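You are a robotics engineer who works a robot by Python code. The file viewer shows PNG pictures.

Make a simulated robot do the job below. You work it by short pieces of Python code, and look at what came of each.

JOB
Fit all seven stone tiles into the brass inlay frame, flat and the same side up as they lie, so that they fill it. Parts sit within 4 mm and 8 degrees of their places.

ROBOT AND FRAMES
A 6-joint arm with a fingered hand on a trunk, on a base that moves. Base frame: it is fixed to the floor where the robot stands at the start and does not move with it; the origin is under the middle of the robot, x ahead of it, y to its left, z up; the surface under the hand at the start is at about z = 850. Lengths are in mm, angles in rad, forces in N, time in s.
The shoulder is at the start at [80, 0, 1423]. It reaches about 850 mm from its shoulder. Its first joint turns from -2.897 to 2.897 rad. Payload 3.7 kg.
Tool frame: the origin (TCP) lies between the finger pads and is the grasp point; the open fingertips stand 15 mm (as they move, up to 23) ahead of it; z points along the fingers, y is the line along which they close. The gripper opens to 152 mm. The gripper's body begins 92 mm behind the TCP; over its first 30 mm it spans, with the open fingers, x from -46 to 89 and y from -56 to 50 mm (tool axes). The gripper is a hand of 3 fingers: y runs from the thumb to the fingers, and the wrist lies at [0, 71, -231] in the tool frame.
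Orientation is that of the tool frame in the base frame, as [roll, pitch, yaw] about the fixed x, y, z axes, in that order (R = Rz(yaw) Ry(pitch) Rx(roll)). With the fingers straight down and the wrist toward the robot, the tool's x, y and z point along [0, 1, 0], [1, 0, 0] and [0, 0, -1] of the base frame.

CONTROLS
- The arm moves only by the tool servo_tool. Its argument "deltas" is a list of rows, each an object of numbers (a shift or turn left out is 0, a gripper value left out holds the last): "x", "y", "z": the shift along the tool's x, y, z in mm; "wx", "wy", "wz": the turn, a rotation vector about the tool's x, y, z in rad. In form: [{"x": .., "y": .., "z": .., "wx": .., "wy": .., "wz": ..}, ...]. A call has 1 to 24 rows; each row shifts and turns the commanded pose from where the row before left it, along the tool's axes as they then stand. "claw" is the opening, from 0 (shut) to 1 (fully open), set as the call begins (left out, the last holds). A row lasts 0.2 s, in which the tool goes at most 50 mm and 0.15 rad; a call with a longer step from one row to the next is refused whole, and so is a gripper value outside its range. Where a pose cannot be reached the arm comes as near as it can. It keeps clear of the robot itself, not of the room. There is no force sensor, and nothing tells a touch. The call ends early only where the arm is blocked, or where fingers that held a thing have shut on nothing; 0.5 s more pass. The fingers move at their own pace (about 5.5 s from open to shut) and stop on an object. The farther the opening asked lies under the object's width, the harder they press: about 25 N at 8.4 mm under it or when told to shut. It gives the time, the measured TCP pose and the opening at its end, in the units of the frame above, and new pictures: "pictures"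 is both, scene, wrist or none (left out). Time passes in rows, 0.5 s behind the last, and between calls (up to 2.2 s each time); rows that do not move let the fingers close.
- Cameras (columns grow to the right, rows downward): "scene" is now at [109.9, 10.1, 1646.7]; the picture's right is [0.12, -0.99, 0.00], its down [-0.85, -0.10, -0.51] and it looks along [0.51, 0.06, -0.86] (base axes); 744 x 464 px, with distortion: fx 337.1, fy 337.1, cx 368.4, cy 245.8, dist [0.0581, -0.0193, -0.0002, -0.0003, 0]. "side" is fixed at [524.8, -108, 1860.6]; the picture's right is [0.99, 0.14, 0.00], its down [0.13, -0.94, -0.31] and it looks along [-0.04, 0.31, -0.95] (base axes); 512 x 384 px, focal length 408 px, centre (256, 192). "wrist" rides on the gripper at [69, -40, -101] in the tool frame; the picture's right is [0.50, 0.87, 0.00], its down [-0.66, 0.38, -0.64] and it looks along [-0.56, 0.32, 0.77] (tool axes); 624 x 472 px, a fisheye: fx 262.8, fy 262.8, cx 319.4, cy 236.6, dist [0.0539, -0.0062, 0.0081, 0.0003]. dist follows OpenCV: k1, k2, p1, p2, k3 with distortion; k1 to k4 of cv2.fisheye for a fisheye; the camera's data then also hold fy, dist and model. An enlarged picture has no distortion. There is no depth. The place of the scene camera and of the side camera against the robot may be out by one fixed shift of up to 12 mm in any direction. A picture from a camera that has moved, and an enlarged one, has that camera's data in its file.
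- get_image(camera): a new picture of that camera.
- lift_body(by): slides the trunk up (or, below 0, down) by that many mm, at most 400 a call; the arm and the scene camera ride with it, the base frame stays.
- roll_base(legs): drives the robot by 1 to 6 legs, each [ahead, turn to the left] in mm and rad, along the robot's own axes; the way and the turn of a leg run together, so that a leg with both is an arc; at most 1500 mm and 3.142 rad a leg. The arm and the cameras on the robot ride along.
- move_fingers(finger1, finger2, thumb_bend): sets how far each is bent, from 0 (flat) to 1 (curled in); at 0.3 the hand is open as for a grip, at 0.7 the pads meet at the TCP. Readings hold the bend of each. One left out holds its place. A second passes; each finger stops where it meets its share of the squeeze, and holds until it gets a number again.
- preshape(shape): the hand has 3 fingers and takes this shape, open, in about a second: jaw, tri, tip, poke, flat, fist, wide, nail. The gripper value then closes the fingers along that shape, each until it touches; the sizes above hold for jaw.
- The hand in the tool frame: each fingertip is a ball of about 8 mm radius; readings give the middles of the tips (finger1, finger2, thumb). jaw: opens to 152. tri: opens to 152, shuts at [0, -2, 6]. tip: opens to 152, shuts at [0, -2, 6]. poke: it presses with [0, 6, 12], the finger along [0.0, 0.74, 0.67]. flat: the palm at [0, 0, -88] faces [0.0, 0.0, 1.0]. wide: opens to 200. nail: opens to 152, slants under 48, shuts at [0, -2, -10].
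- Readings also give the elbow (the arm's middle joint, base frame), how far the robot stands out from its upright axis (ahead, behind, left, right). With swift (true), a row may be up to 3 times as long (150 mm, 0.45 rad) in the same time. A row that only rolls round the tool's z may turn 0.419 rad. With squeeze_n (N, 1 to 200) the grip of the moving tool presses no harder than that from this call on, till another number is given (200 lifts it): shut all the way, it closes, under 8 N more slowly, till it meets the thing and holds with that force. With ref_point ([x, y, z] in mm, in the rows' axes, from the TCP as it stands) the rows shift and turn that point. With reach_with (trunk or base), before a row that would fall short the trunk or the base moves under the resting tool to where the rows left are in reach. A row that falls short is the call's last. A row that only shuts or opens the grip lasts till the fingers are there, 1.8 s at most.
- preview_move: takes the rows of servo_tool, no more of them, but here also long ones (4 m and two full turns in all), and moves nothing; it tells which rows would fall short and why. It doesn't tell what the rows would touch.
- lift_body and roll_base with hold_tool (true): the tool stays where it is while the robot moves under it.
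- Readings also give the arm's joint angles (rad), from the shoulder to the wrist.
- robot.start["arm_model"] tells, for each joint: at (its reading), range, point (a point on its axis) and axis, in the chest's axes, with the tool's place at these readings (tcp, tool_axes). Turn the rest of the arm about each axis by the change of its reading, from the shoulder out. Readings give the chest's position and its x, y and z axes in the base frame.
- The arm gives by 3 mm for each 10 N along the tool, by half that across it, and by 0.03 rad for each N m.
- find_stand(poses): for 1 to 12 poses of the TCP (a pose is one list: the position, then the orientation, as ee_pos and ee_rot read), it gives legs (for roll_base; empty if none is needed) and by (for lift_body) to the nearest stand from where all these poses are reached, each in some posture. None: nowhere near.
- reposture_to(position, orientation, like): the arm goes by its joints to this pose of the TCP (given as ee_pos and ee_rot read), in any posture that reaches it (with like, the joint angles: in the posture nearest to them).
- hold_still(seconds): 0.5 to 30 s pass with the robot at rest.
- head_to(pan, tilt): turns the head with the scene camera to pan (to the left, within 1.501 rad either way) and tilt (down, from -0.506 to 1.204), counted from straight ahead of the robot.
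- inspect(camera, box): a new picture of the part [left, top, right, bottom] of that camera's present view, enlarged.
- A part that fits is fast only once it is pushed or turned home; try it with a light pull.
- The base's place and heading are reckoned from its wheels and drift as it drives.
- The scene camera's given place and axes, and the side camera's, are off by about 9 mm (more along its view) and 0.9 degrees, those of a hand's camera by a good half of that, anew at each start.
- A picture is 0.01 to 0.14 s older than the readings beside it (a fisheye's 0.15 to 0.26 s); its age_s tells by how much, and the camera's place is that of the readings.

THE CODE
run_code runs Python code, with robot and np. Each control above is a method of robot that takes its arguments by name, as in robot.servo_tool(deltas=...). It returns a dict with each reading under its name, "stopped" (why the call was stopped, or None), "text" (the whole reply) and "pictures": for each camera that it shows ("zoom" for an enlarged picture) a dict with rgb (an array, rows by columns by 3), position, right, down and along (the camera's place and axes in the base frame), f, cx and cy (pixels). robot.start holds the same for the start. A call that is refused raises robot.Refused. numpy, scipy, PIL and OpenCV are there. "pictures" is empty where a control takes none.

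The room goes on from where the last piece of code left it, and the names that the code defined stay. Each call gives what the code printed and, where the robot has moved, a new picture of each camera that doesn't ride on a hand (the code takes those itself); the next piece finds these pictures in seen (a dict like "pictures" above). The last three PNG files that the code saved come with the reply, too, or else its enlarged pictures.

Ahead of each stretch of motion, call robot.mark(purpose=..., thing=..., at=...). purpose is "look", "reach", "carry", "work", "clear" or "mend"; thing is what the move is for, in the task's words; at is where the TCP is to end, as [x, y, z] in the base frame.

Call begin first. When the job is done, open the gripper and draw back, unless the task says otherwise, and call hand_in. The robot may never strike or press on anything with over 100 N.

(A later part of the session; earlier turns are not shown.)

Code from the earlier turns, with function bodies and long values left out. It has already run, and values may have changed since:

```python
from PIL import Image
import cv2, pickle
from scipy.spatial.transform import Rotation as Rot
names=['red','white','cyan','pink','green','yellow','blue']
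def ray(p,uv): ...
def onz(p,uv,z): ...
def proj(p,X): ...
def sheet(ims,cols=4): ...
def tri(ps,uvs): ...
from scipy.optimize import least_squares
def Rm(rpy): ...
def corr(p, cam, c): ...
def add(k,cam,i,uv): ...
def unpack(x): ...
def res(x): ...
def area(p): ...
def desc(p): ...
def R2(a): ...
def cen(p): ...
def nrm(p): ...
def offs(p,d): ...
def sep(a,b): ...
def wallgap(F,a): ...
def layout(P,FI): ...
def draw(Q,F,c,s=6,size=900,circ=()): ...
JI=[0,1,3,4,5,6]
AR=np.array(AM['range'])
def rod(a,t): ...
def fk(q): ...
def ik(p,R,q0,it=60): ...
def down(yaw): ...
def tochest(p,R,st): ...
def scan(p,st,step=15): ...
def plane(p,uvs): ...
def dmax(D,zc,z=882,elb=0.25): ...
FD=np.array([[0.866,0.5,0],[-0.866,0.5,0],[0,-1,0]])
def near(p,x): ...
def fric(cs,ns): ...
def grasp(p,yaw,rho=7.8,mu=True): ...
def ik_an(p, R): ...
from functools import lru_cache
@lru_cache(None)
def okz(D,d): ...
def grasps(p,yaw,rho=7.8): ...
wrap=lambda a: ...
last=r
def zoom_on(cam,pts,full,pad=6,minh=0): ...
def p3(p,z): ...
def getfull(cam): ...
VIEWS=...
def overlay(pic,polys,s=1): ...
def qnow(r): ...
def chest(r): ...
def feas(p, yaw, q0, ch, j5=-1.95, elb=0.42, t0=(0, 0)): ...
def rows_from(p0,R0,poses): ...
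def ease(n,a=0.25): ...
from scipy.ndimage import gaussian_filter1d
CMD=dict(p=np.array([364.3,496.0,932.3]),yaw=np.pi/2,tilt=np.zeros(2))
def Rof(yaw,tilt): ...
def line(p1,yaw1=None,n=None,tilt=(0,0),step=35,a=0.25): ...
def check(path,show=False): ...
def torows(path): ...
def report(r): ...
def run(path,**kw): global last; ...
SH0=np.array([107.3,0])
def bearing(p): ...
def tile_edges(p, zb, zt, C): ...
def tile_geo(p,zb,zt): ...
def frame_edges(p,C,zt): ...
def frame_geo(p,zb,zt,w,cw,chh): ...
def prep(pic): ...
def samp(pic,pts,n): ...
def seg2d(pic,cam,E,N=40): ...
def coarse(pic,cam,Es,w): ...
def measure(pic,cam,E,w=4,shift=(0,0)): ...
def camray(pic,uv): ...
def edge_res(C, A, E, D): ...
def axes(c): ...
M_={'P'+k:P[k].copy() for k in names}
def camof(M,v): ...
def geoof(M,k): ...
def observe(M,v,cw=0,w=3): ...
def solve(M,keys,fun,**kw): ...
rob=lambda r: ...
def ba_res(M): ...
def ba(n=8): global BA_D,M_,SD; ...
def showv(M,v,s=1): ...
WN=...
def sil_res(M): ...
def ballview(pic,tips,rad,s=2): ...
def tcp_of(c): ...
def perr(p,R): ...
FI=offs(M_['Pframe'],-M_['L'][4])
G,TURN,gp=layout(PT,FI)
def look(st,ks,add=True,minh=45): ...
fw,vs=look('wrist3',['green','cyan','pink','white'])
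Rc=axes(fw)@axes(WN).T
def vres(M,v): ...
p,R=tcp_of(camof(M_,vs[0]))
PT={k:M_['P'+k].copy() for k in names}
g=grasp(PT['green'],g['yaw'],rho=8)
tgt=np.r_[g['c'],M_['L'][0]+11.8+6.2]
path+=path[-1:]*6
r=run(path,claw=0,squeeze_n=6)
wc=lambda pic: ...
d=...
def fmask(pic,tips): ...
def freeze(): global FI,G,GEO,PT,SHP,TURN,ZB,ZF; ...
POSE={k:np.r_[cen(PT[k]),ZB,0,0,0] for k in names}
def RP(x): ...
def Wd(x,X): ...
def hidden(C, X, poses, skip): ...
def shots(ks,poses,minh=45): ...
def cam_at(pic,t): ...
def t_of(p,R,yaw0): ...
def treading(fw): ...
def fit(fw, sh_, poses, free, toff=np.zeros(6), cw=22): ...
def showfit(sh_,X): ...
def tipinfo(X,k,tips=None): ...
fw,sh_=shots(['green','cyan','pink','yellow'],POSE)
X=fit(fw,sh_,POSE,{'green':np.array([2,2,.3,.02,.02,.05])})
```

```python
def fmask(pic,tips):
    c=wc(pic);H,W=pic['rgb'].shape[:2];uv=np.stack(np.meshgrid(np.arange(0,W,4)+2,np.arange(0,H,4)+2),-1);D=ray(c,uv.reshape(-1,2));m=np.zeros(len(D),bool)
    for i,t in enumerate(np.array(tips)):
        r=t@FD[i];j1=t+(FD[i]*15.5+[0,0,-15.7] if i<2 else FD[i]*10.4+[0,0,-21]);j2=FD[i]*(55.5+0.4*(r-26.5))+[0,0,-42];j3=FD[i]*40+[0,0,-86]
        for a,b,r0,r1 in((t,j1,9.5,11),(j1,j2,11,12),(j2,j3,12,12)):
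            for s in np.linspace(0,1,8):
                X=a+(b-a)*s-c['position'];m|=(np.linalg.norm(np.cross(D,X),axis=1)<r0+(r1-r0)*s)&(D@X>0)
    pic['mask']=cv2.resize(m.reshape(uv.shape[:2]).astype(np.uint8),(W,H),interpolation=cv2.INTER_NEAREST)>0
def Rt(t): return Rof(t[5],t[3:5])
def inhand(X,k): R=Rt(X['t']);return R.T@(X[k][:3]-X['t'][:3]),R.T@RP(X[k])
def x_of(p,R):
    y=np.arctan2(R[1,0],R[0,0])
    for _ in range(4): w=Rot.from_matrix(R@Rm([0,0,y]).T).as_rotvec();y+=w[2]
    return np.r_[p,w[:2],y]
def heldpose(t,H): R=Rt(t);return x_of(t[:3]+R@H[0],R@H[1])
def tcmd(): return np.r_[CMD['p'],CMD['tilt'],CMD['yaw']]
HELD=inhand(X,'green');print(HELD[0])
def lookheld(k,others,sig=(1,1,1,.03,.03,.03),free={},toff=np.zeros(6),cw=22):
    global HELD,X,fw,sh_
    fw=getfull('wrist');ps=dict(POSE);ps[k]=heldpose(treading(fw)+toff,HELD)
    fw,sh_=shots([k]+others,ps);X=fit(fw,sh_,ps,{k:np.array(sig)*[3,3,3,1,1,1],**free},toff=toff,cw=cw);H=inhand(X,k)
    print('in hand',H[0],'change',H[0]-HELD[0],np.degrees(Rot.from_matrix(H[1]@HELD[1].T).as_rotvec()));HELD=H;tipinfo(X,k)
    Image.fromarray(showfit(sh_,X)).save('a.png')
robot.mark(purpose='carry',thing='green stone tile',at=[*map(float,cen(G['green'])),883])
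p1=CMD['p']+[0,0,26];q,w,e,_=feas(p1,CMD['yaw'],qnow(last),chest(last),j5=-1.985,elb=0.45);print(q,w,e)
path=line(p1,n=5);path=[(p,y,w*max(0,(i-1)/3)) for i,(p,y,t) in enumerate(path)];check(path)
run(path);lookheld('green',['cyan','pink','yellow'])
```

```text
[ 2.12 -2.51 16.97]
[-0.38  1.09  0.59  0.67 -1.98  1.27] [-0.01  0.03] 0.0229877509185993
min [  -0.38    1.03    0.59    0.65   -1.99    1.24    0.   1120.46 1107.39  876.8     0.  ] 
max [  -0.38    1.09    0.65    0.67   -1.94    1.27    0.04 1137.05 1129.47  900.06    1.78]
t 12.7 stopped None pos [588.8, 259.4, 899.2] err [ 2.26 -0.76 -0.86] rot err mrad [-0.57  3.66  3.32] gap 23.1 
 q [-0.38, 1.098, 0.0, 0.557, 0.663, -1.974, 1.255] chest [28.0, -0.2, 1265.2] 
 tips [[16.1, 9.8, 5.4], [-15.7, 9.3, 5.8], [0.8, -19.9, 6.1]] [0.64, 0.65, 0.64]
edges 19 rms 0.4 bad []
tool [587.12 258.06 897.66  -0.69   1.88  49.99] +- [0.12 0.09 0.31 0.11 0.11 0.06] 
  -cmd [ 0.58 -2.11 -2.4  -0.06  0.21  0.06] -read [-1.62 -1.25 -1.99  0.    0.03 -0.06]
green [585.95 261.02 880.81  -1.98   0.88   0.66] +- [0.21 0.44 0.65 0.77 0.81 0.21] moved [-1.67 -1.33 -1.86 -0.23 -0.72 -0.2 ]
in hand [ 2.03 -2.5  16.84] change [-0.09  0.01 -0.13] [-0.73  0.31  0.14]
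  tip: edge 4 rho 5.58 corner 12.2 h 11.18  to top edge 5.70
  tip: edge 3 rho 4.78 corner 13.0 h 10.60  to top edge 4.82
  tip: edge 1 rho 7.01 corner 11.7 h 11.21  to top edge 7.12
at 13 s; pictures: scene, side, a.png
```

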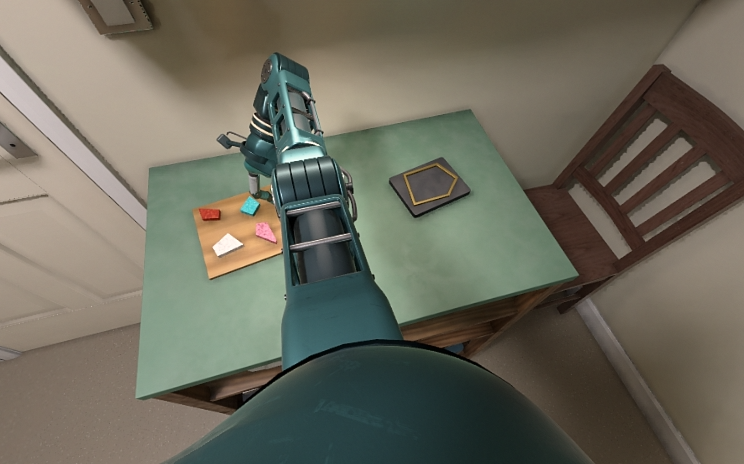

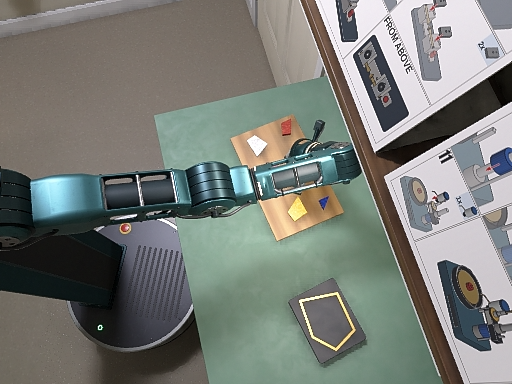

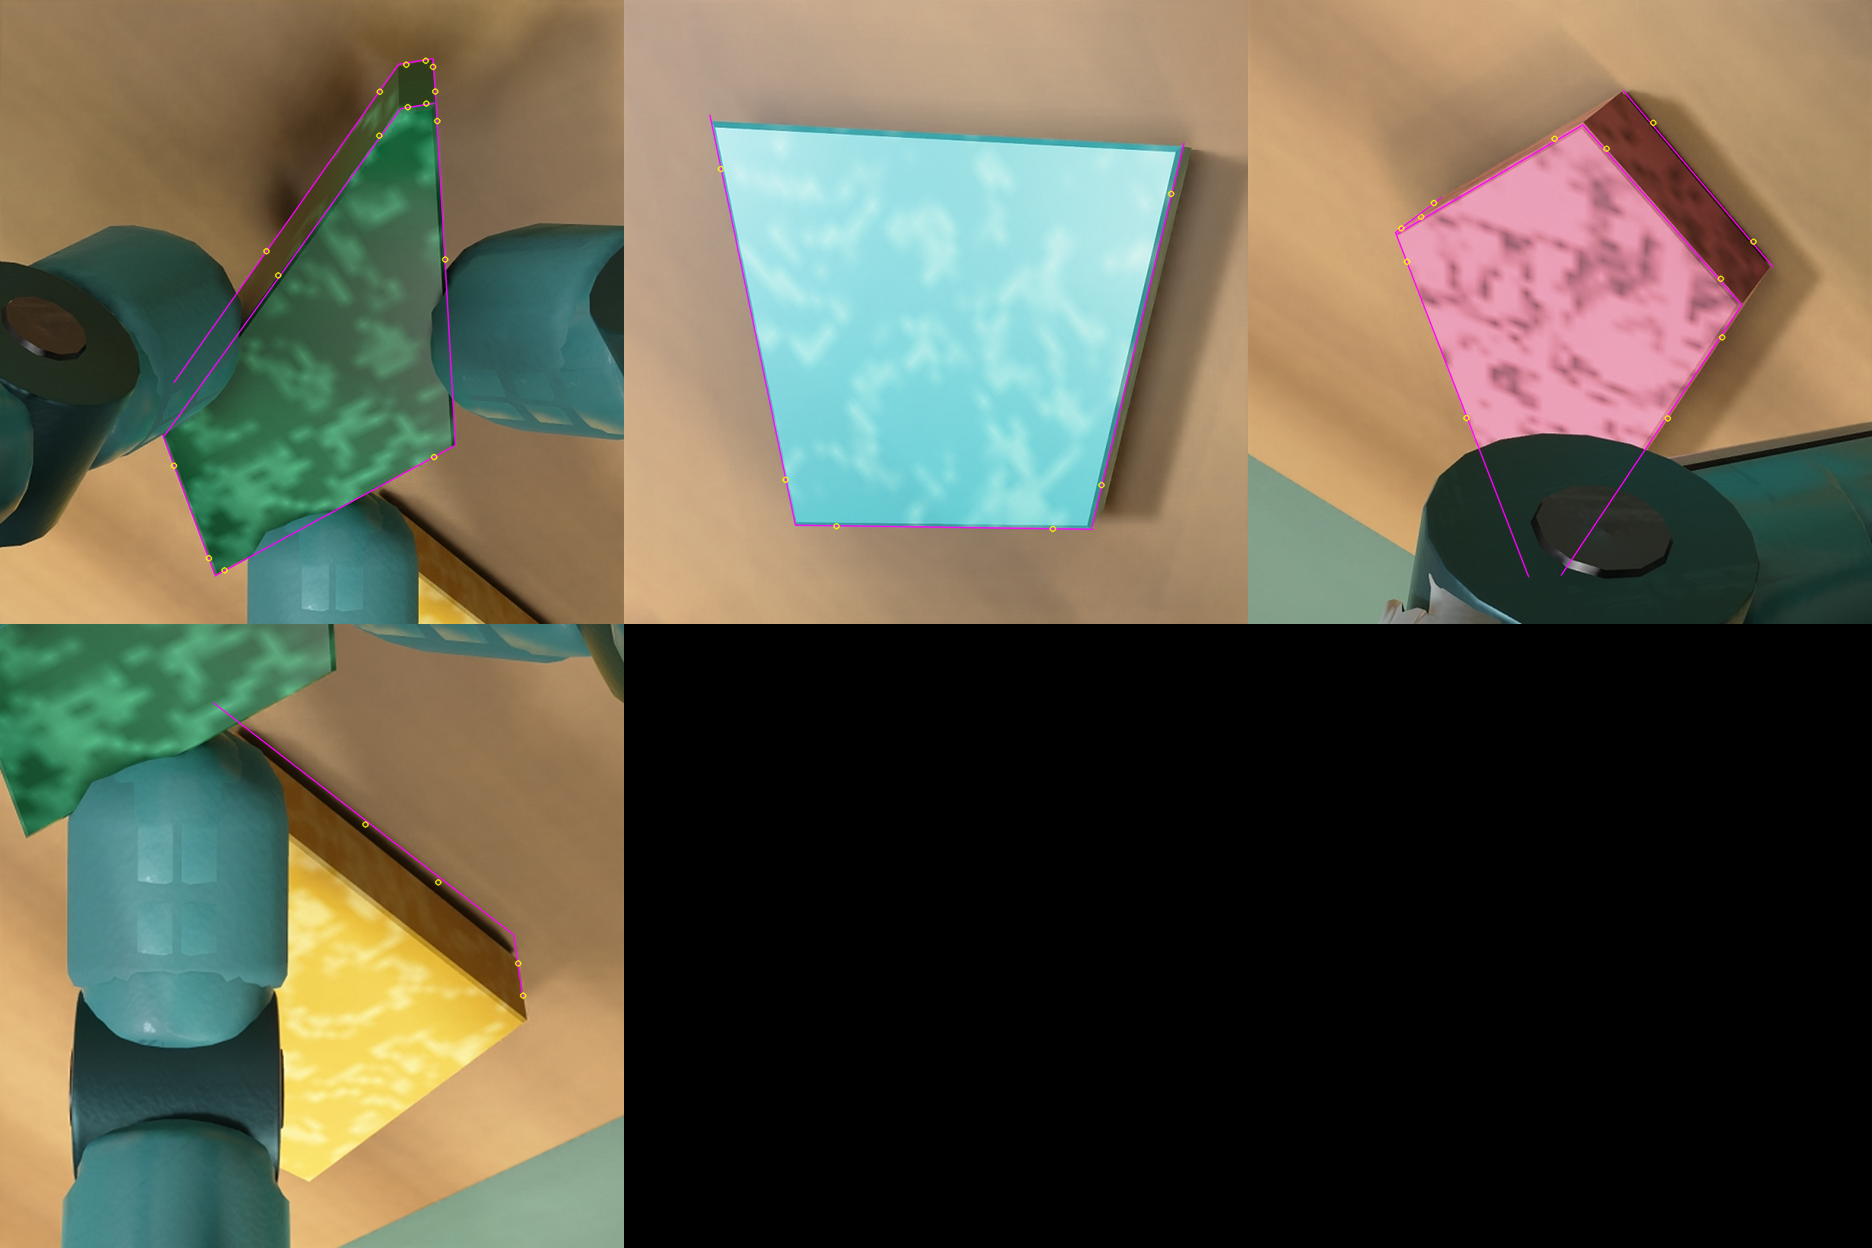

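```python
def fit(fw,sh_,poses,free,toff=np.zeros(6),cw=22,nobot=False):
    t0=treading(fw)+toff;X={'t':t0.copy(),**{k:poses[k].copy() for k in poses}}
    for it,(c_,w_) in enumerate([(cw,7),(0,8),(0,5),(0,3.5)]):
        O=[];miss=[]
        for s in sh_:
            k=s['k'];cam=cam_at(s['pic'],X['t']);C=(cam['position']-X[k][:3])@RP(X[k]);s['obs']=[]
            es=frame_edges(M_['Pframe'],C,ZF+5) if k=='frame' else tile_edges(SHP[k],0,10,C);Es=[]
            for a,i,sg in es:
                if a=='bot' and (nobot or it<2 or k not in free or free[k][2]<1): continue
                if a in('obot','ibot') and it<2: continue
                E=Wd(X[k],GEO[k][a][i]);Y=np.linspace(E[0],E[1],40);v=~hidden(cam['position'],Y,{j:X[j] for j in poses},k)
                uv=proj(cam,Y);v&=(uv>0).all(1)&(uv<624).all(1)
                runs=np.split(np.arange(40),np.where(np.diff(v))[0]+1)
                for r in runs:
                    if v[r[0]] and len(r)>=6 and seg2d(s['pic'],cam,Y[r[[0,-1]]]): Es.append((a,i,sg,Y[r[[0,-1]]]))
            if c_ and len({e[1] for e in Es if e[0]!='vert'})<2: continue
            sf=coarse(s['pic'],cam,[e[3] for e in Es],c_) if c_ else (0,0)
            for a,i,sg,E in Es:
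                mmpx=np.linalg.norm(E.mean(0)-cam['position'])/s['pic']['f']
                m=measure(s['pic'],cam,E,min(w_,max(2.5,round(w_*0.13/mmpx*2)/2)),sf)
                if m:
                    o=(k,a,i,np.hypot(sg,0.4*mmpx)/m[1]**0.7,m[0]);s['obs'].append(o);O.append(o+(camray(s['pic'],m[0]),))
                elif a in('low','up','mid','otop'): miss.append((k,a,i))
        D=np.array([o[5] for o in O]);Sg=np.array([o[3] for o in O]);E0=np.array([GEO[o[0]][o[1]][o[2]] for o in O]);ks=np.array([o[0] for o in O])
        def raw(X):
            cam=cam_at(fw,X['t']);E=E0.copy()
            for k in set(ks): E[ks==k]=Wd(X[k],E0[ks==k])
            return edge_res(np.tile(cam['position'],(len(O),1)),np.tile(axes(cam),(len(O),1,1)),E,D)
        f=lambda X:np.concatenate([rob(raw(X)/Sg[:,None]/(3 if it<2 else 1)).ravel(),(X['t']-t0)/[1.5,1.5,1.5,.002,.002,.003]]+[(X[k]-poses[k])/free[k] for k in free])
        X,sd_,s_=solve(X,['t']+list(free),f,n=30)
    rr=raw(X);print('edges',len(O),'rms',np.sqrt(np.mean((rr/Sg[:,None])**2)).round(2),'miss',miss,'bad',[(o[0],o[1],o[2],r.round(2).tolist()) for o,r in zip(O,rr) if np.abs(r).max()>2.5*o[3]])
    sc6=np.array([1,1,1,57.3,57.3,57.3])
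    print('tool',X['t']*sc6,'+-',sd_['t']*sc6,'\n  -cmd',(X['t']-tcmd())*sc6,'-read',(X['t']-treading(fw))*sc6)
    for k in free: print(k,X[k]*sc6,'+-',sd_[k]*sc6,'moved',(X[k]-poses[k])*sc6)
    return X
lookheld('green',['cyan','pink','yellow'])
def toolfor(k,H,dz,poly=None,level=0.0):
    # tool pose that puts tile k on its place, dz over the floor
    c=cen(G[k]) if poly is None else poly[:2];a=TURN[k] if poly is None else poly[2]
    R=Rm([0,0,a])@H[1].T;t=t_of(np.zeros(3),R,np.arctan2(R[1,0],R[0,0]));t[3:5]*=level
    t[:3]=np.r_[c,ZF+dz]-Rt(t)@H[0];return t
def unwind(p,yaw):
    b=bearing(p);return (yaw+np.pi/2-b)%(2*np.pi)-np.pi/2+b
def swing(p1,yaw1,tilt1=None,lift=25,j5=-1.93,elb=0.5,dip=None):
    p0,y0,t0=CMD['p'],CMD['yaw'],CMD['tilt'];p1=np.array(p1,float);yaw1=unwind(p1,yaw1);assert abs(unwind(p0,y0)-y0)<1e-6
    ch=chest(last);N=61;s=np.linspace(0,1,N);best=None
    for dp in([0,30,60,90] if dip is None else [dip]):
        b=bearing(p0)+(bearing(p1)-bearing(p0))*s;D0,D1=np.linalg.norm(p0[:2]-SH0),np.linalg.norm(p1[:2]-SH0)
        u=np.interp(s,np.linspace(0,1,201),np.r_[0,ease(200,0.12)]);b=bearing(p0)+(bearing(p1)-bearing(p0))*u
        D=D0+(D1-D0)*u-dp*np.sin(np.pi*u);z=p0[2]+(p1[2]-p0[2])*s+lift*(1-np.abs(2*s-1)**5);Pp=np.c_[SH0+D[:,None]*np.c_[np.cos(b),np.sin(b)],z];Y=y0+(yaw1-y0)*u
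        q=qnow(last);Wt=[]
        for p,y in zip(Pp,Y): q,w,e,_=feas(p,y,q,ch,j5,elb);Wt.append(w)
        Wt=np.array(Wt);cost=np.linalg.norm(Wt,axis=1).max()+0.3*np.linalg.norm(np.diff(Wt,axis=0),axis=1).sum()+dp*0.0005
        if best is None or cost<best[0]: best=(cost,dp,Pp,Y,Wt)
    _,dp,Pp,Y,Wt=best;t1=Wt[-1].copy() if tilt1 is None else np.array(tilt1);Wt=gaussian_filter1d(Wt,1.0,axis=0,mode='nearest')
    Wt+=(t0-Wt[0])*np.clip(1-s/0.15,0,1)[:,None]+(t1-Wt[-1])*np.clip(1-(1-s)/0.15,0,1)[:,None]
    Rs=Rot.from_matrix([Rof(y,w) for y,w in zip(Y,Wt)]);dP=np.diff(Pp,axis=0)
    c=np.r_[0,np.cumsum(np.max([(Rs[1:]*Rs[:-1].inv()).magnitude()/0.14,np.linalg.norm(dP,axis=1)/40,np.abs(dP[:,2])/14],0))]
    n=int(np.ceil(c[-1]+2.5));ss=np.interp(ease(n,2.5/n)*c[-1],c,s);A=np.c_[Pp,Y,Wt];B=np.array([np.interp(ss,s,a) for a in A.T]).T
    print('dip',dp,'rows',n);return [(r[:3],r[3],r[4:6]) for r in B]
t=toolfor('green',HELD,16);path=swing(t[:3],t[5],tilt1=(0,0),lift=15);o=check(path,True)
print(robot.preview_move(deltas=torows(path[:24]))['text'])
```

```text
edges 19 rms 0.61 miss [('yellow', 'low', 2), ('yellow', 'mid', 3)] bad []
tool [587.61 258.23 898.75  -0.64   1.76  49.97] +- [0.16 0.09 0.3  0.11 0.11 0.07] 
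  -cmd [ 1.07 -1.93 -1.31 -0.01  0.09  0.04] -read [-1.13 -1.08 -0.9   0.05 -0.09 -0.08]
green [586.44 261.13 881.73  -2.04   0.73   0.61] +- [0.23 0.44 0.65 0.77 0.81 0.21] moved [-1.14 -1.14 -1.07 -0.06 -0.12 -0.11]
in hand [ 1.95 -2.48 17.01] change [-0.08  0.02  0.17] [-0.09 -0.06  0.03]
  tip: edge 4 rho 5.62 corner 12.3 h 11.35  to top edge 5.78
  tip: edge 3 rho 4.76 corner 13.1 h 10.74  to top edge 4.82
  tip: edge 1 rho 7.01 corner 11.8 h 11.41  to top edge 7.15
dip 0 rows 34
[[  -0.39    1.08    0.61    0.65   -1.99    1.28    0.   1136.22 1132.04  900.95    2.26]
 [  -0.42    1.08    0.64    0.57   -2.      1.31    0.01 1134.45 1138.37  903.23    6.29]
 [  -0.48    1.07    0.67    0.45   -2.01    1.34    3.76 1133.   1144.4   905.88   13.83]
 [  -0.53    1.07    0.69    0.31   -2.01    1.34    6.08 1131.96 1145.44  907.82   21.41]
 [  -0.57    1.07    0.68    0.18   -2.01    1.33    5.14 1131.01 1141.75  909.33   28.94]
 [  -0.62    1.06    0.65    0.04   -2.01    1.31    0.4  1130.47 1133.62  910.56   36.39]
 [  -0.65    1.07    0.6    -0.1    -1.98    1.29    0.01 1131.13 1121.36  911.57   43.75]
 [  -0.68    1.07    0.54   -0.22   -1.95    1.26    0.01 1131.31 1105.69  912.47   50.88]
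 [  -0.7     1.04    0.54   -0.35   -1.95    1.21    0.01 1121.97 1088.35  913.38   57.34]
 [  -0.71    1.      0.54   -0.48   -1.95    1.14    0.01 1111.43 1068.95  913.96   63.35]
 [  -0.71    0.97    0.54   -0.61   -1.95    1.06    0.01 1100.26 1048.26  914.23   68.83]
 [  -0.7     0.93    0.54   -0.73   -1.95    0.97    0.02 1088.92 1027.13  914.27   73.69]
 [  -0.69    0.89    0.54   -0.85   -1.95    0.88    0.02 1077.87 1006.33  914.19   77.87]
 [  -0.66    0.85    0.54   -0.96   -1.94    0.79    0.02 1067.41  986.58  914.06   81.3 ]
 [  -0.63    0.82    0.54   -1.08   -1.94    0.68    0.01 1057.85  968.44  913.92   83.97]
 [  -0.6     0.71    0.77   -1.17   -1.95    0.45    0.   1028.94  968.87  913.8    82.49]
 [  -0.57    0.61    1.06   -1.13   -1.94    0.24    0.   1005.79  996.04  913.78   76.37]
 [  -0.54    0.55    1.26   -1.05   -1.93    0.08    0.    992.34 1021.02  913.76   70.74]
 [  -0.5     0.51    1.43   -0.95   -1.92   -0.04    0.    983.89 1043.61  913.75   65.68]
 [  -0.45    0.48    1.56   -0.83   -1.92   -0.15    0.04  977.98 1063.02  913.74   61.34]
 [  -0.39    0.45    1.66   -0.7    -1.93   -0.24    0.04  973.84 1078.81  913.72   57.89]
 [  -0.31    0.44    1.74   -0.56   -1.93   -0.33    0.04  971.24 1091.11  913.7    55.26]
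 [  -0.23    0.43    1.79   -0.4    -1.93   -0.41    0.03  969.87 1099.3   913.67   53.75]
 [  -0.19    0.45    1.77   -0.43   -1.93   -0.56    0.    972.81 1103.29  913.49   51.15]
 [  -0.18    0.47    1.74   -0.53   -1.93   -0.7     0.01  977.36 1105.77  913.18   47.96]
 [  -0.17    0.5     1.7    -0.62   -1.93   -0.83    0.01  983.21 1108.53  912.66   44.16]
 [  -0.16    0.54    1.64   -0.69   -1.93   -0.96    0.01  990.58 1111.5   911.86   39.77]
 [  -0.15    0.58    1.57   -0.76   -1.93   -1.09    0.01  999.76 1114.59  910.72   34.82]
 [  -0.13    0.65    1.48   -0.78   -1.95   -1.21    0.02 1014.47 1122.16  909.47   28.08]
 [  -0.1     0.72    1.36   -0.78   -1.97   -1.32    0.02 1031.71 1128.12  907.85   21.08]
 [  -0.08    0.8     1.21   -0.77   -1.97   -1.41    0.03 1052.8  1132.    905.58   13.77]
 [  -0.06    0.9     1.     -0.74   -1.96   -1.45    0.   1080.49 1132.46  902.17    6.19]
 [  -0.05    0.98    0.82   -0.72   -1.94   -1.45    0.05 1103.79 1129.93  899.14    1.55]
 [  -0.04    1.01    0.75   -0.71   -1.93   -1.44    0.01 1113.88 1128.53  897.91    0.  ]]
every row is in reach
fingertips at the last pose, as now bent (base frame): [[658.0, 68.0, 908.0], [672.0, 42.0, 922.0], [652.0, 37.0, 897.0]]
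at 13 s; pictures: scene, side, a.png
```

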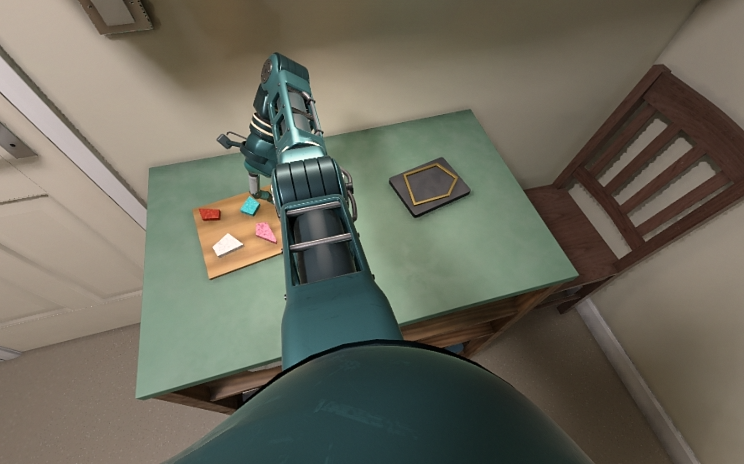

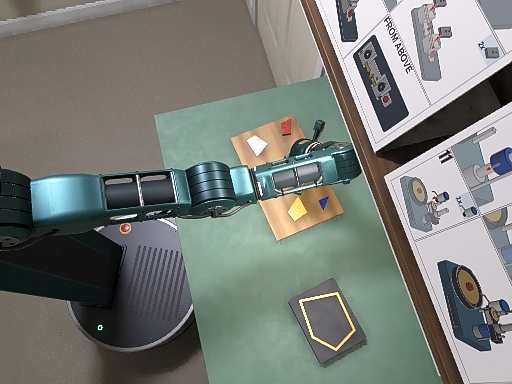

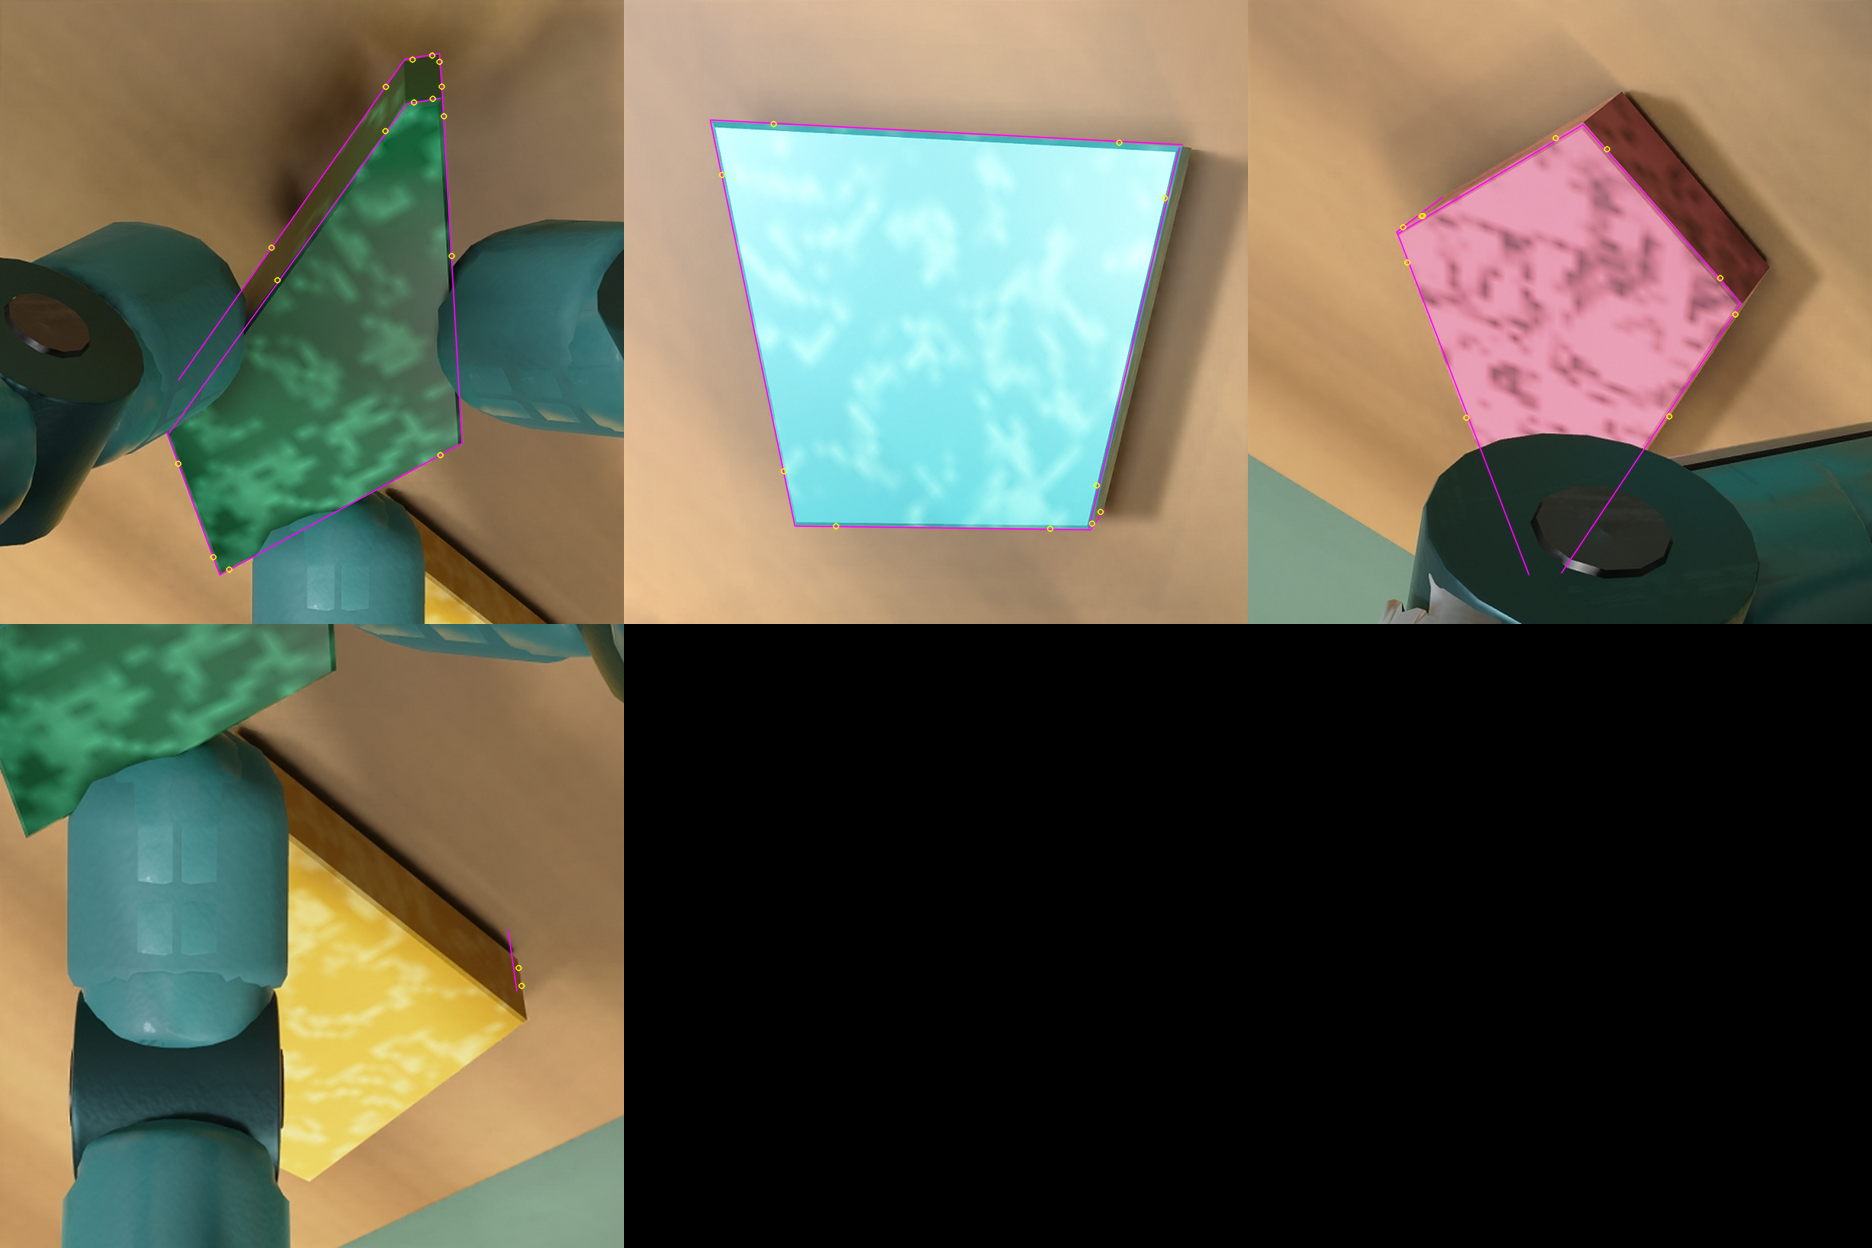

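```python
def swing(p1,yaw1,tilt1=(0,0),lift=20,j5=-1.95,elb=0.5):
    p0,y0,t0=CMD['p'],CMD['yaw'],CMD['tilt'];p1=np.array(p1,float);yaw1=unwind(p1,yaw1);assert abs(unwind(p0,y0)-y0)<1e-6
    ch=chest(last);q0,e0=ik(p0-ch,Rof(y0,t0),qnow(last));q1,e1=ik_an(p1-ch,Rof(yaw1,tilt1));assert e0<1 and e1<1,(e0,e1,q1)
    N=17;s=np.linspace(0,1,N);Q=q0+(q1-q0)*s[:,None];ref=p0+(p1-p0)*s[:,None];ref[:,2]+=lift*(1-np.abs(2*s-1)**6)
    lo=AR[JI,0].copy();hi=AR[JI,1].copy();lo[4]=j5;lo[2]=elb
    @lru_cache(4000)
    def F(q): x,R,pts,_=fk(q);return x+ch,R,pts[2][2]+ch[2]
    def f(x):
        Q=np.vstack([q0,x.reshape(-1,6),q1]);o=[F(tuple(q)) for q in Q];Pp=np.array([a[0] for a in o]);zt=np.array([a[1][:2,2] for a in o]);ez=np.array([a[2] for a in o])
        return np.r_[((Pp-ref)*[0.02,0.02,1.0]).ravel(),np.diff(Pp[:,:2],2,axis=0).ravel()*0.3,zt.ravel()*25,np.diff(Q,2,axis=0).ravel()*50,np.diff(Q,axis=0).ravel()*15,np.diff(Q[:,5],2)*150,np.maximum(965-ez,0)*0.5]
    x=least_squares(f,np.clip(Q[1:-1],lo+1e-3,hi-1e-3).ravel(),bounds=(np.tile(lo,N-2),np.tile(hi,N-2)),max_nfev=60).x
    from scipy.interpolate import PchipInterpolator
    sp=PchipInterpolator(s,np.vstack([q0,x.reshape(-1,6),q1]));s2=np.linspace(0,1,161);o=[F(tuple(q)) for q in sp(s2)]
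    Rs=Rot.from_matrix([a[1] for a in o]);dP=np.diff([a[0] for a in o],axis=0)
    c=np.r_[0,np.cumsum(np.max([(Rs[1:]*Rs[:-1].inv()).magnitude()/0.146,np.linalg.norm(dP,axis=1)/42,np.abs(dP[:,2])/12],0))]
    n=int(np.ceil(c[-1]+2.1));out=[];y=y0
    for q in sp(np.interp(ease(n,2/n)*c[-1],c,s2)):
        p,R,_=F(tuple(q));t=t_of(p,R,y)
        for _ in range(3): t=t_of(p,R,t[5])
        y=t[5];out.append((p,y,t[3:5]))
    assert abs(y-yaw1)<0.01;out[-1]=(p1,yaw1,np.array(tilt1,float));print('rows',n);return out
t=toolfor('green',HELD,16);path=swing(t[:3],t[5],lift=15);o=check(path)
print(np.c_[o[:,[0,1,2,3,4,5,6,8,10]],[p for p,_,_ in path]])
print(robot.preview_move(deltas=torows(path[:24]))['text'])
```

```text
rows 19
min [  -0.38    1.01    0.5    -0.71   -1.97   -1.44    0.   1113.89 1128.53  897.91    0.  ] 
max [  -0.04    1.17    0.75    0.65   -1.93    1.23    0.04 1163.29 1153.39  913.94   23.76]
[[  -0.38    1.1     0.57    0.65   -1.97    1.23    0.   1132.15    0.15  594.05  259.44  901.6 ]
 [  -0.37    1.13    0.54    0.6    -1.95    1.1     0.   1139.08    4.43  614.25  255.89  905.81]
 [  -0.35    1.15    0.51    0.54   -1.95    0.93    0.   1145.83    9.32  634.43  248.45  910.22]
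 [  -0.34    1.16    0.5     0.46   -1.95    0.77    0.01 1149.83   13.61  651.22  240.19  912.66]
 [  -0.33    1.16    0.5     0.38   -1.95    0.61    0.01 1151.75   17.16  664.98  230.75  913.55]
 [  -0.32    1.17    0.5     0.29   -1.95    0.46    0.01 1152.68   20.06  676.77  220.68  913.84]
 [  -0.32    1.17    0.5     0.2    -1.95    0.3     0.01 1153.15   22.14  686.21  209.82  913.93]
 [  -0.31    1.17    0.5     0.1    -1.95    0.15    0.01 1153.39   23.38  693.43  198.1   913.94]
 [  -0.3     1.17    0.5    -0.     -1.95   -0.01    0.01 1153.39   23.76  698.47  185.44  913.84]
 [  -0.3     1.17    0.5    -0.1    -1.95   -0.16    0.01 1153.33   23.3   701.48  171.67  913.82]
 [  -0.29    1.17    0.5    -0.2    -1.95   -0.31    0.01 1153.02   21.97  702.38  156.52  913.73]
 [  -0.28    1.17    0.5    -0.3    -1.95   -0.47    0.01 1152.45   19.78  701.18  139.56  913.66]
 [  -0.26    1.16    0.5    -0.39   -1.95   -0.63    0.01 1151.52   16.72  697.74  120.18  913.59]
 [  -0.25    1.16    0.5    -0.48   -1.95   -0.8     0.01 1150.07   12.77  691.86   97.29  913.52]
 [  -0.21    1.16    0.5    -0.57   -1.95   -0.98    0.01 1147.95    7.87  683.17   68.69  913.49]
 [  -0.16    1.13    0.54   -0.64   -1.95   -1.17    0.04 1144.69    2.99  673.4    30.36  912.75]
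 [  -0.1     1.08    0.64   -0.68   -1.95   -1.33    0.   1139.64    0.57  665.76   -9.65  908.88]
 [  -0.06    1.03    0.73   -0.7    -1.93   -1.42    0.04 1131.47    0.04  660.08  -36.    900.84]
 [  -0.04    1.01    0.75   -0.71   -1.93   -1.44    0.   1128.53    0.    658.45  -42.51  897.91]]
every row is in reach
fingertips at the last pose, as now bent (base frame): [[646.0, -29.0, 891.0], [677.0, -40.0, 891.0], [654.0, -62.0, 891.0]]
at 13 s; pictures: scene, side
```

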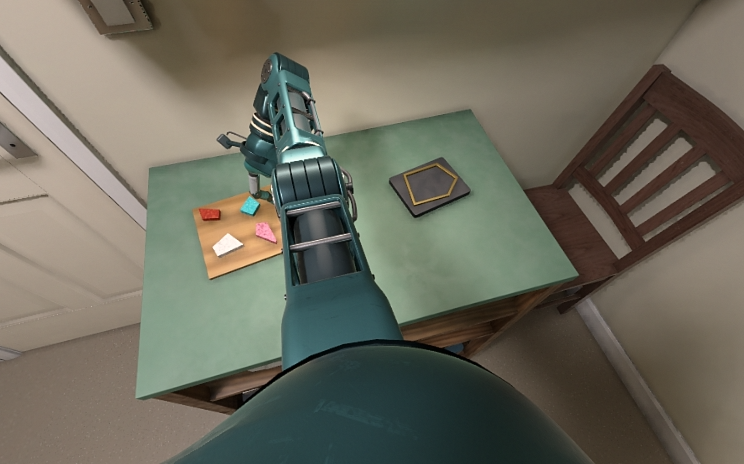

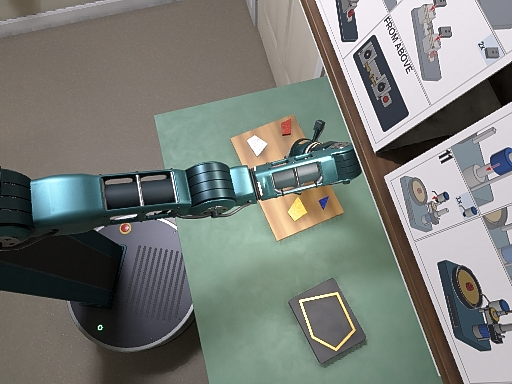

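```python
run(path);lookheld('green',['frame'])
Image.fromarray(fw['rgb']).resize((1248,944),Image.LANCZOS).save('b.png')
```

```text
t 17.0 stopped None pos [656.8, -42.6, 896.5] err [-1.65 -0.09 -1.41] rot err mrad [-3.17  1.97  0.85] gap 23.1 
 q [-0.045, 1.002, 0.0, 0.759, -0.71, -1.929, -1.442] chest [28.0, -0.0, 1265.2] 
 tips [[16.1, 9.8, 5.4], [-16.1, 9.9, 6.5], [0.8, -19.9, 6.1]] [0.64, 0.64, 0.64]
edges 16 rms 0.7 miss [('frame', 'otop', 2)] bad []
tool [657.43 -45.68 896.97  -0.27   0.12 163.61] +- [0.14 0.14 0.3  0.1  0.11 0.1 ] 
  -cmd [-1.02 -3.17 -0.94 -0.27  0.12 -0.11] -read [ 0.1  -1.45  0.36 -0.15  0.01 -0.04]
green [654.87 -47.59 879.7    0.83  -0.64 114.24] +- [0.45 0.17 0.64 0.8  0.74 0.22] moved [ 0.15 -1.49  0.09 -0.55  0.12 -0.01]
in hand [ 1.9  -2.46 17.29] change [-0.05  0.02  0.27] [ 0.42 -0.01 -0.03]
  tip: edge 4 rho 5.57 corner 12.4 h 11.72  to top edge 5.83
  tip: edge 3 rho 5.34 corner 13.0 h 10.38  to top edge 5.36
  tip: edge 1 rho 7.11 corner 11.8 h 11.56  to top edge 7.28
at 17 s; pictures: scene, side, a.png, b.png
```

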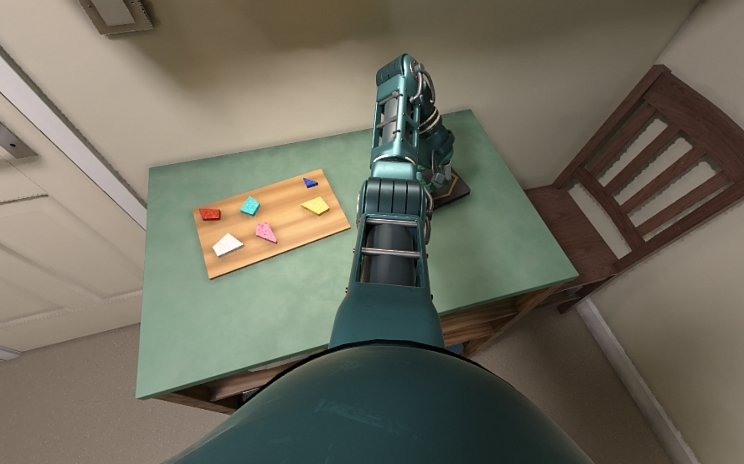

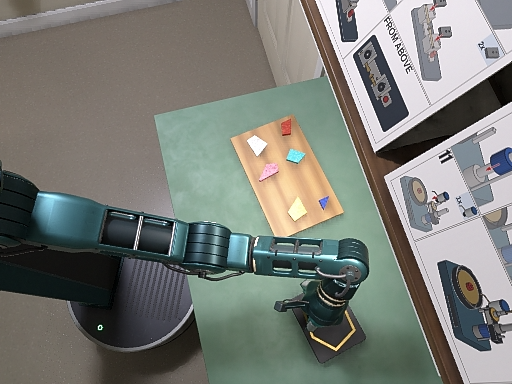

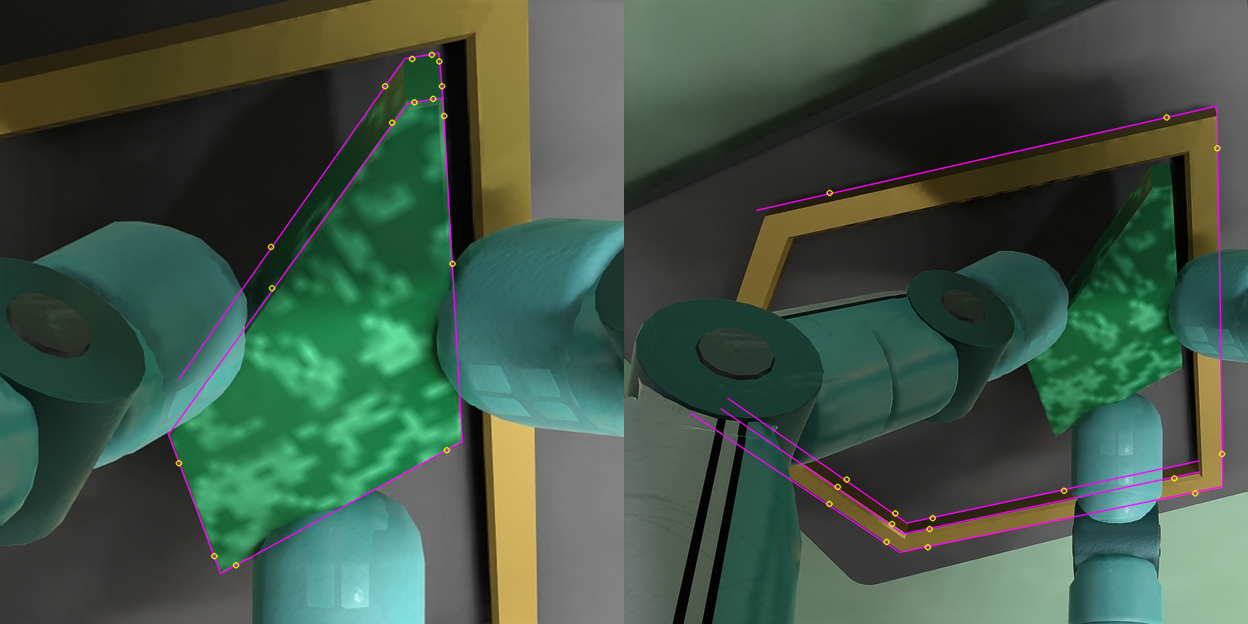

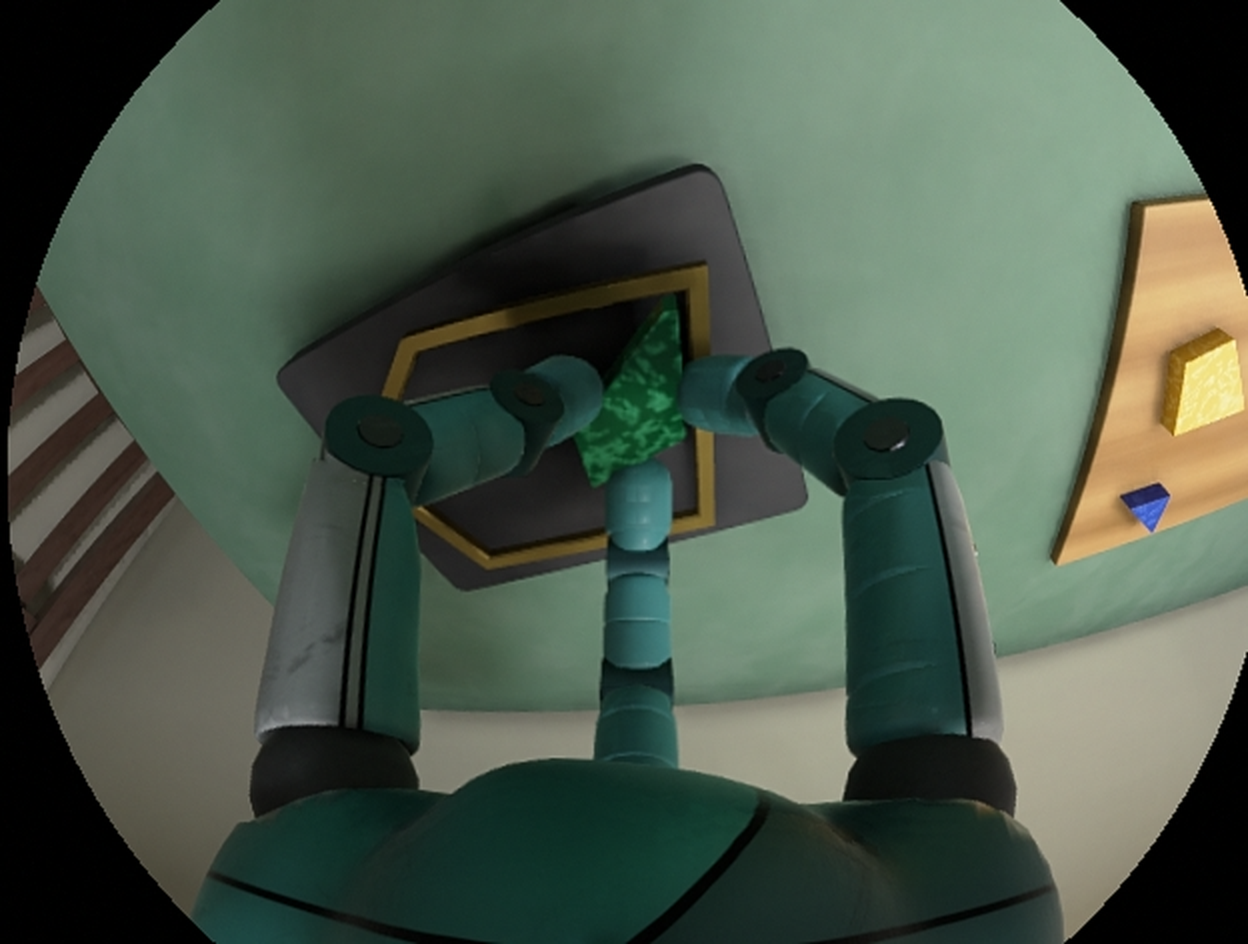

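```python
def frame_edges(p,C,zt):
    n=nrm(p);dist=((C[:2]-p)*n).sum(1);o=[]
    for i in range(5):
        el=np.degrees(np.arctan2(dist[i],C[2]-zt));eli=np.degrees(np.arctan2(dist[i]+6,C[2]-zt))
        o+=[('otop',i,0.08 if (el<0 or el>10) else 0.4)]
        if el>20:o+=[('obot',i,0.3)]
        if eli>np.degrees(np.arctan2(*M_['L'][5:7])):o+=[('itop',i,0.1)]
        elif eli>-15:o+=[('ich',i,0.12)]
        else:o+=[('ich',i,0.15),('ibot',i,0.3)]
    return o
def frameshots(fw):
    out=[];F=M_['Pframe']
    for i in range(5):
        pts=p3(np.array([F[i],F[i]+(F[i-1]-F[i])*0.5,F[i]+(F[(i+1)%5]-F[i])*0.5]),ZF+3);uv=proj(fw,pts.mean(0))[0]
        if np.linalg.norm(uv-[319,236])>235 or uv[1]>370: continue
        pic=zoom_on('wrist',pts,fw,pad=10,minh=40);fmask(pic,last['fingertips']);out.append(pic)
    return out
def masktile(pic,X,k):
    uv=proj(cam_at(pic,X['t']),Wd(X[k],np.vstack([p3(offs(SHP[k],1),0),p3(offs(SHP[k],1),10)])));m=pic['mask'].astype(np.uint8)
    cv2.fillConvexPoly(m,cv2.convexHull(uv.astype(np.int32)),1);pic['mask']=m>0
vs=[dict(pic=p,cam='wrist',st='wrist4',objs=['frame']) for p in frameshots(fw)]
for v in vs: masktile(v['pic'],X,'green')
vs.append(dict(pic=zoom_on('wrist',p3(PT['blue'],863),fw,minh=25),cam='wrist',st='wrist4',objs=['blue']))
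for v in vs: observe(M_,v,cw=25,w=4)
VIEWS+=vs;ba(20)
for v in vs: observe(M_,v,cw=10,w=5)
ba(20)
for v in vs: vres(M_,v)
print(desc(M_['Pframe']))
Image.fromarray(sheet([showv(M_,v) for v in vs],3)).save('b.png')
```

```text
n 390 rms 0.5664593672381794 L [857.93 867.91 864.74 869.97   5.71   0.82   1.25] [0.68 0.68 0.71 0.7  0.06 0.24 0.08]
cside [ 3.    5.51 -6.23] [ 4.27 -4.33 -6.97] +- [2.33 2.24 1.77] [2.36 2.53 2.07]
cscene [ 1.59 -1.19  1.63] [-12.87   0.14 -13.66] +- [1.31 1.19 1.37] [1.49 1.59 1.53]
cwrist [ 0.79  2.24 -1.62] [-8.51 -6.07 -8.05] +- [0.32 0.39 0.64] [0.94 1.22 1.25]
sside0 [ 0.02  0.03 -0.03] [ 0.1  -0.1  -0.16] +- [0.7 0.7 0.7] [1.48 1.48 1.48]
sscene0 [ 0.03 -0.21 -0.15] [ 0.44  0.1  -0.09] +- [0.58 0.62 0.52] [1.03 1.   1.  ]
swrist0 [-0.43  0.42 -0.77] [-0.85 -0.04  2.08] +- [0.57 0.49 0.52] [0.94 1.01 0.94]
sscene1 [0.04 0.13 0.21] [-0.2  -0.04 -0.16] +- [0.56 0.59 0.5 ] [1.02 0.98 0.96]
swrist2 [-0.32 -1.47  0.4 ] [ 0.5   0.6  -0.96] +- [0.4  0.39 0.38] [1.   0.92 0.91]
swrist1 [0.61 0.23 2.32] [ 0.67 -0.58 -1.12] +- [0.51 0.45 0.45] [0.94 1.02 0.91]
sscene2 [-0.06  0.07 -0.06] [-0.53 -0.06 -0.06] +- [0.61 0.62 0.63] [1.09 1.05 1.09]
swrist3 [-0.42 -0.1  -1.34] [ 0.66 -0.59  0.21] +- [0.41 0.38 0.38] [1.36 1.26 1.11]
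swrist4 [-0.34  0.29 -1.29] [-1.03 -0.55 -0.65] +- [0.6  0.52 0.5 ] [1.36 1.02 0.86]
odo [-0.72 -0.04 -0.23]
n 395 rms 0.5407435931196475 L [857.91 867.9  864.61 869.88   5.67   0.82   1.3 ] [0.68 0.68 0.71 0.7  0.05 0.24 0.08]
cside [ 3.16  5.65 -6.01] [ 4.41 -4.47 -6.89] +- [2.32 2.23 1.77] [2.36 2.53 2.07]
cscene [ 1.62 -0.75  1.89] [-12.38   0.02 -13.45] +- [1.31 1.18 1.37] [1.47 1.58 1.53]
cwrist [ 0.79  2.31 -1.62] [-8.04 -6.07 -8.  ] +- [0.32 0.39 0.64] [0.91 1.22 1.24]
sside0 [ 0.02  0.03 -0.02] [ 0.1  -0.1  -0.15] +- [0.7 0.7 0.7] [1.48 1.48 1.48]
sscene0 [ 0.04 -0.17 -0.15] [ 0.45  0.11 -0.1 ] +- [0.58 0.62 0.52] [1.03 1.   1.  ]
swrist0 [-0.42  0.44 -0.78] [-1.12 -0.01  2.09] +- [0.57 0.49 0.52] [0.93 1.01 0.94]
sscene1 [0.04 0.11 0.21] [-0.19 -0.05 -0.16] +- [0.56 0.59 0.5 ] [1.02 0.98 0.96]
swrist2 [-0.32 -1.49  0.46] [ 0.36  0.5  -0.9 ] +- [0.4  0.39 0.38] [1.   0.92 0.91]
swrist1 [0.6 0.2 2.3] [ 0.34 -0.57 -1.12] +- [0.51 0.45 0.45] [0.93 1.02 0.91]
sscene2 [-0.07  0.05 -0.05] [-0.53 -0.06 -0.05] +- [0.61 0.62 0.63] [1.09 1.05 1.09]
swrist3 [-0.43 -0.12 -1.3 ] [ 0.6  -0.63  0.26] +- [0.41 0.38 0.38] [1.36 1.26 1.11]
swrist4 [-0.34  0.37 -1.34] [-0.21 -0.47 -0.77] +- [0.6  0.51 0.49] [1.31 1.01 0.85]
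odo [-0.76 -0.05 -0.24]
Traceback (most recent call last):
  File "code27", line 29, in <module>
    for v in vs: vres(M_,v)
                 ~~~~^^^^^^
  File "code20", line 7, in vres
    r=edge_res(np.tile(c['position'],(n,1)),np.tile(axes(c),(n,1,1)),np.array([geoof(M,k)[a][i] for k,a,i,_,_ in v['obs']]),np.array([camray(v['pic'],o[4]) for o in v['obs']]))
  File "code17", line 73, in edge_res
    n=np.cross(E[:,0]-C,E[:,1]-C);n/=np.linalg.norm(n,axis=1)[:,None]
               ~^^^^^
IndexError: too many indices for array: array is 1-dimensional, but 2 were indexed
at 17 s; pictures: 113_zoom.png, 114_zoom.png, 115_zoom.png
```

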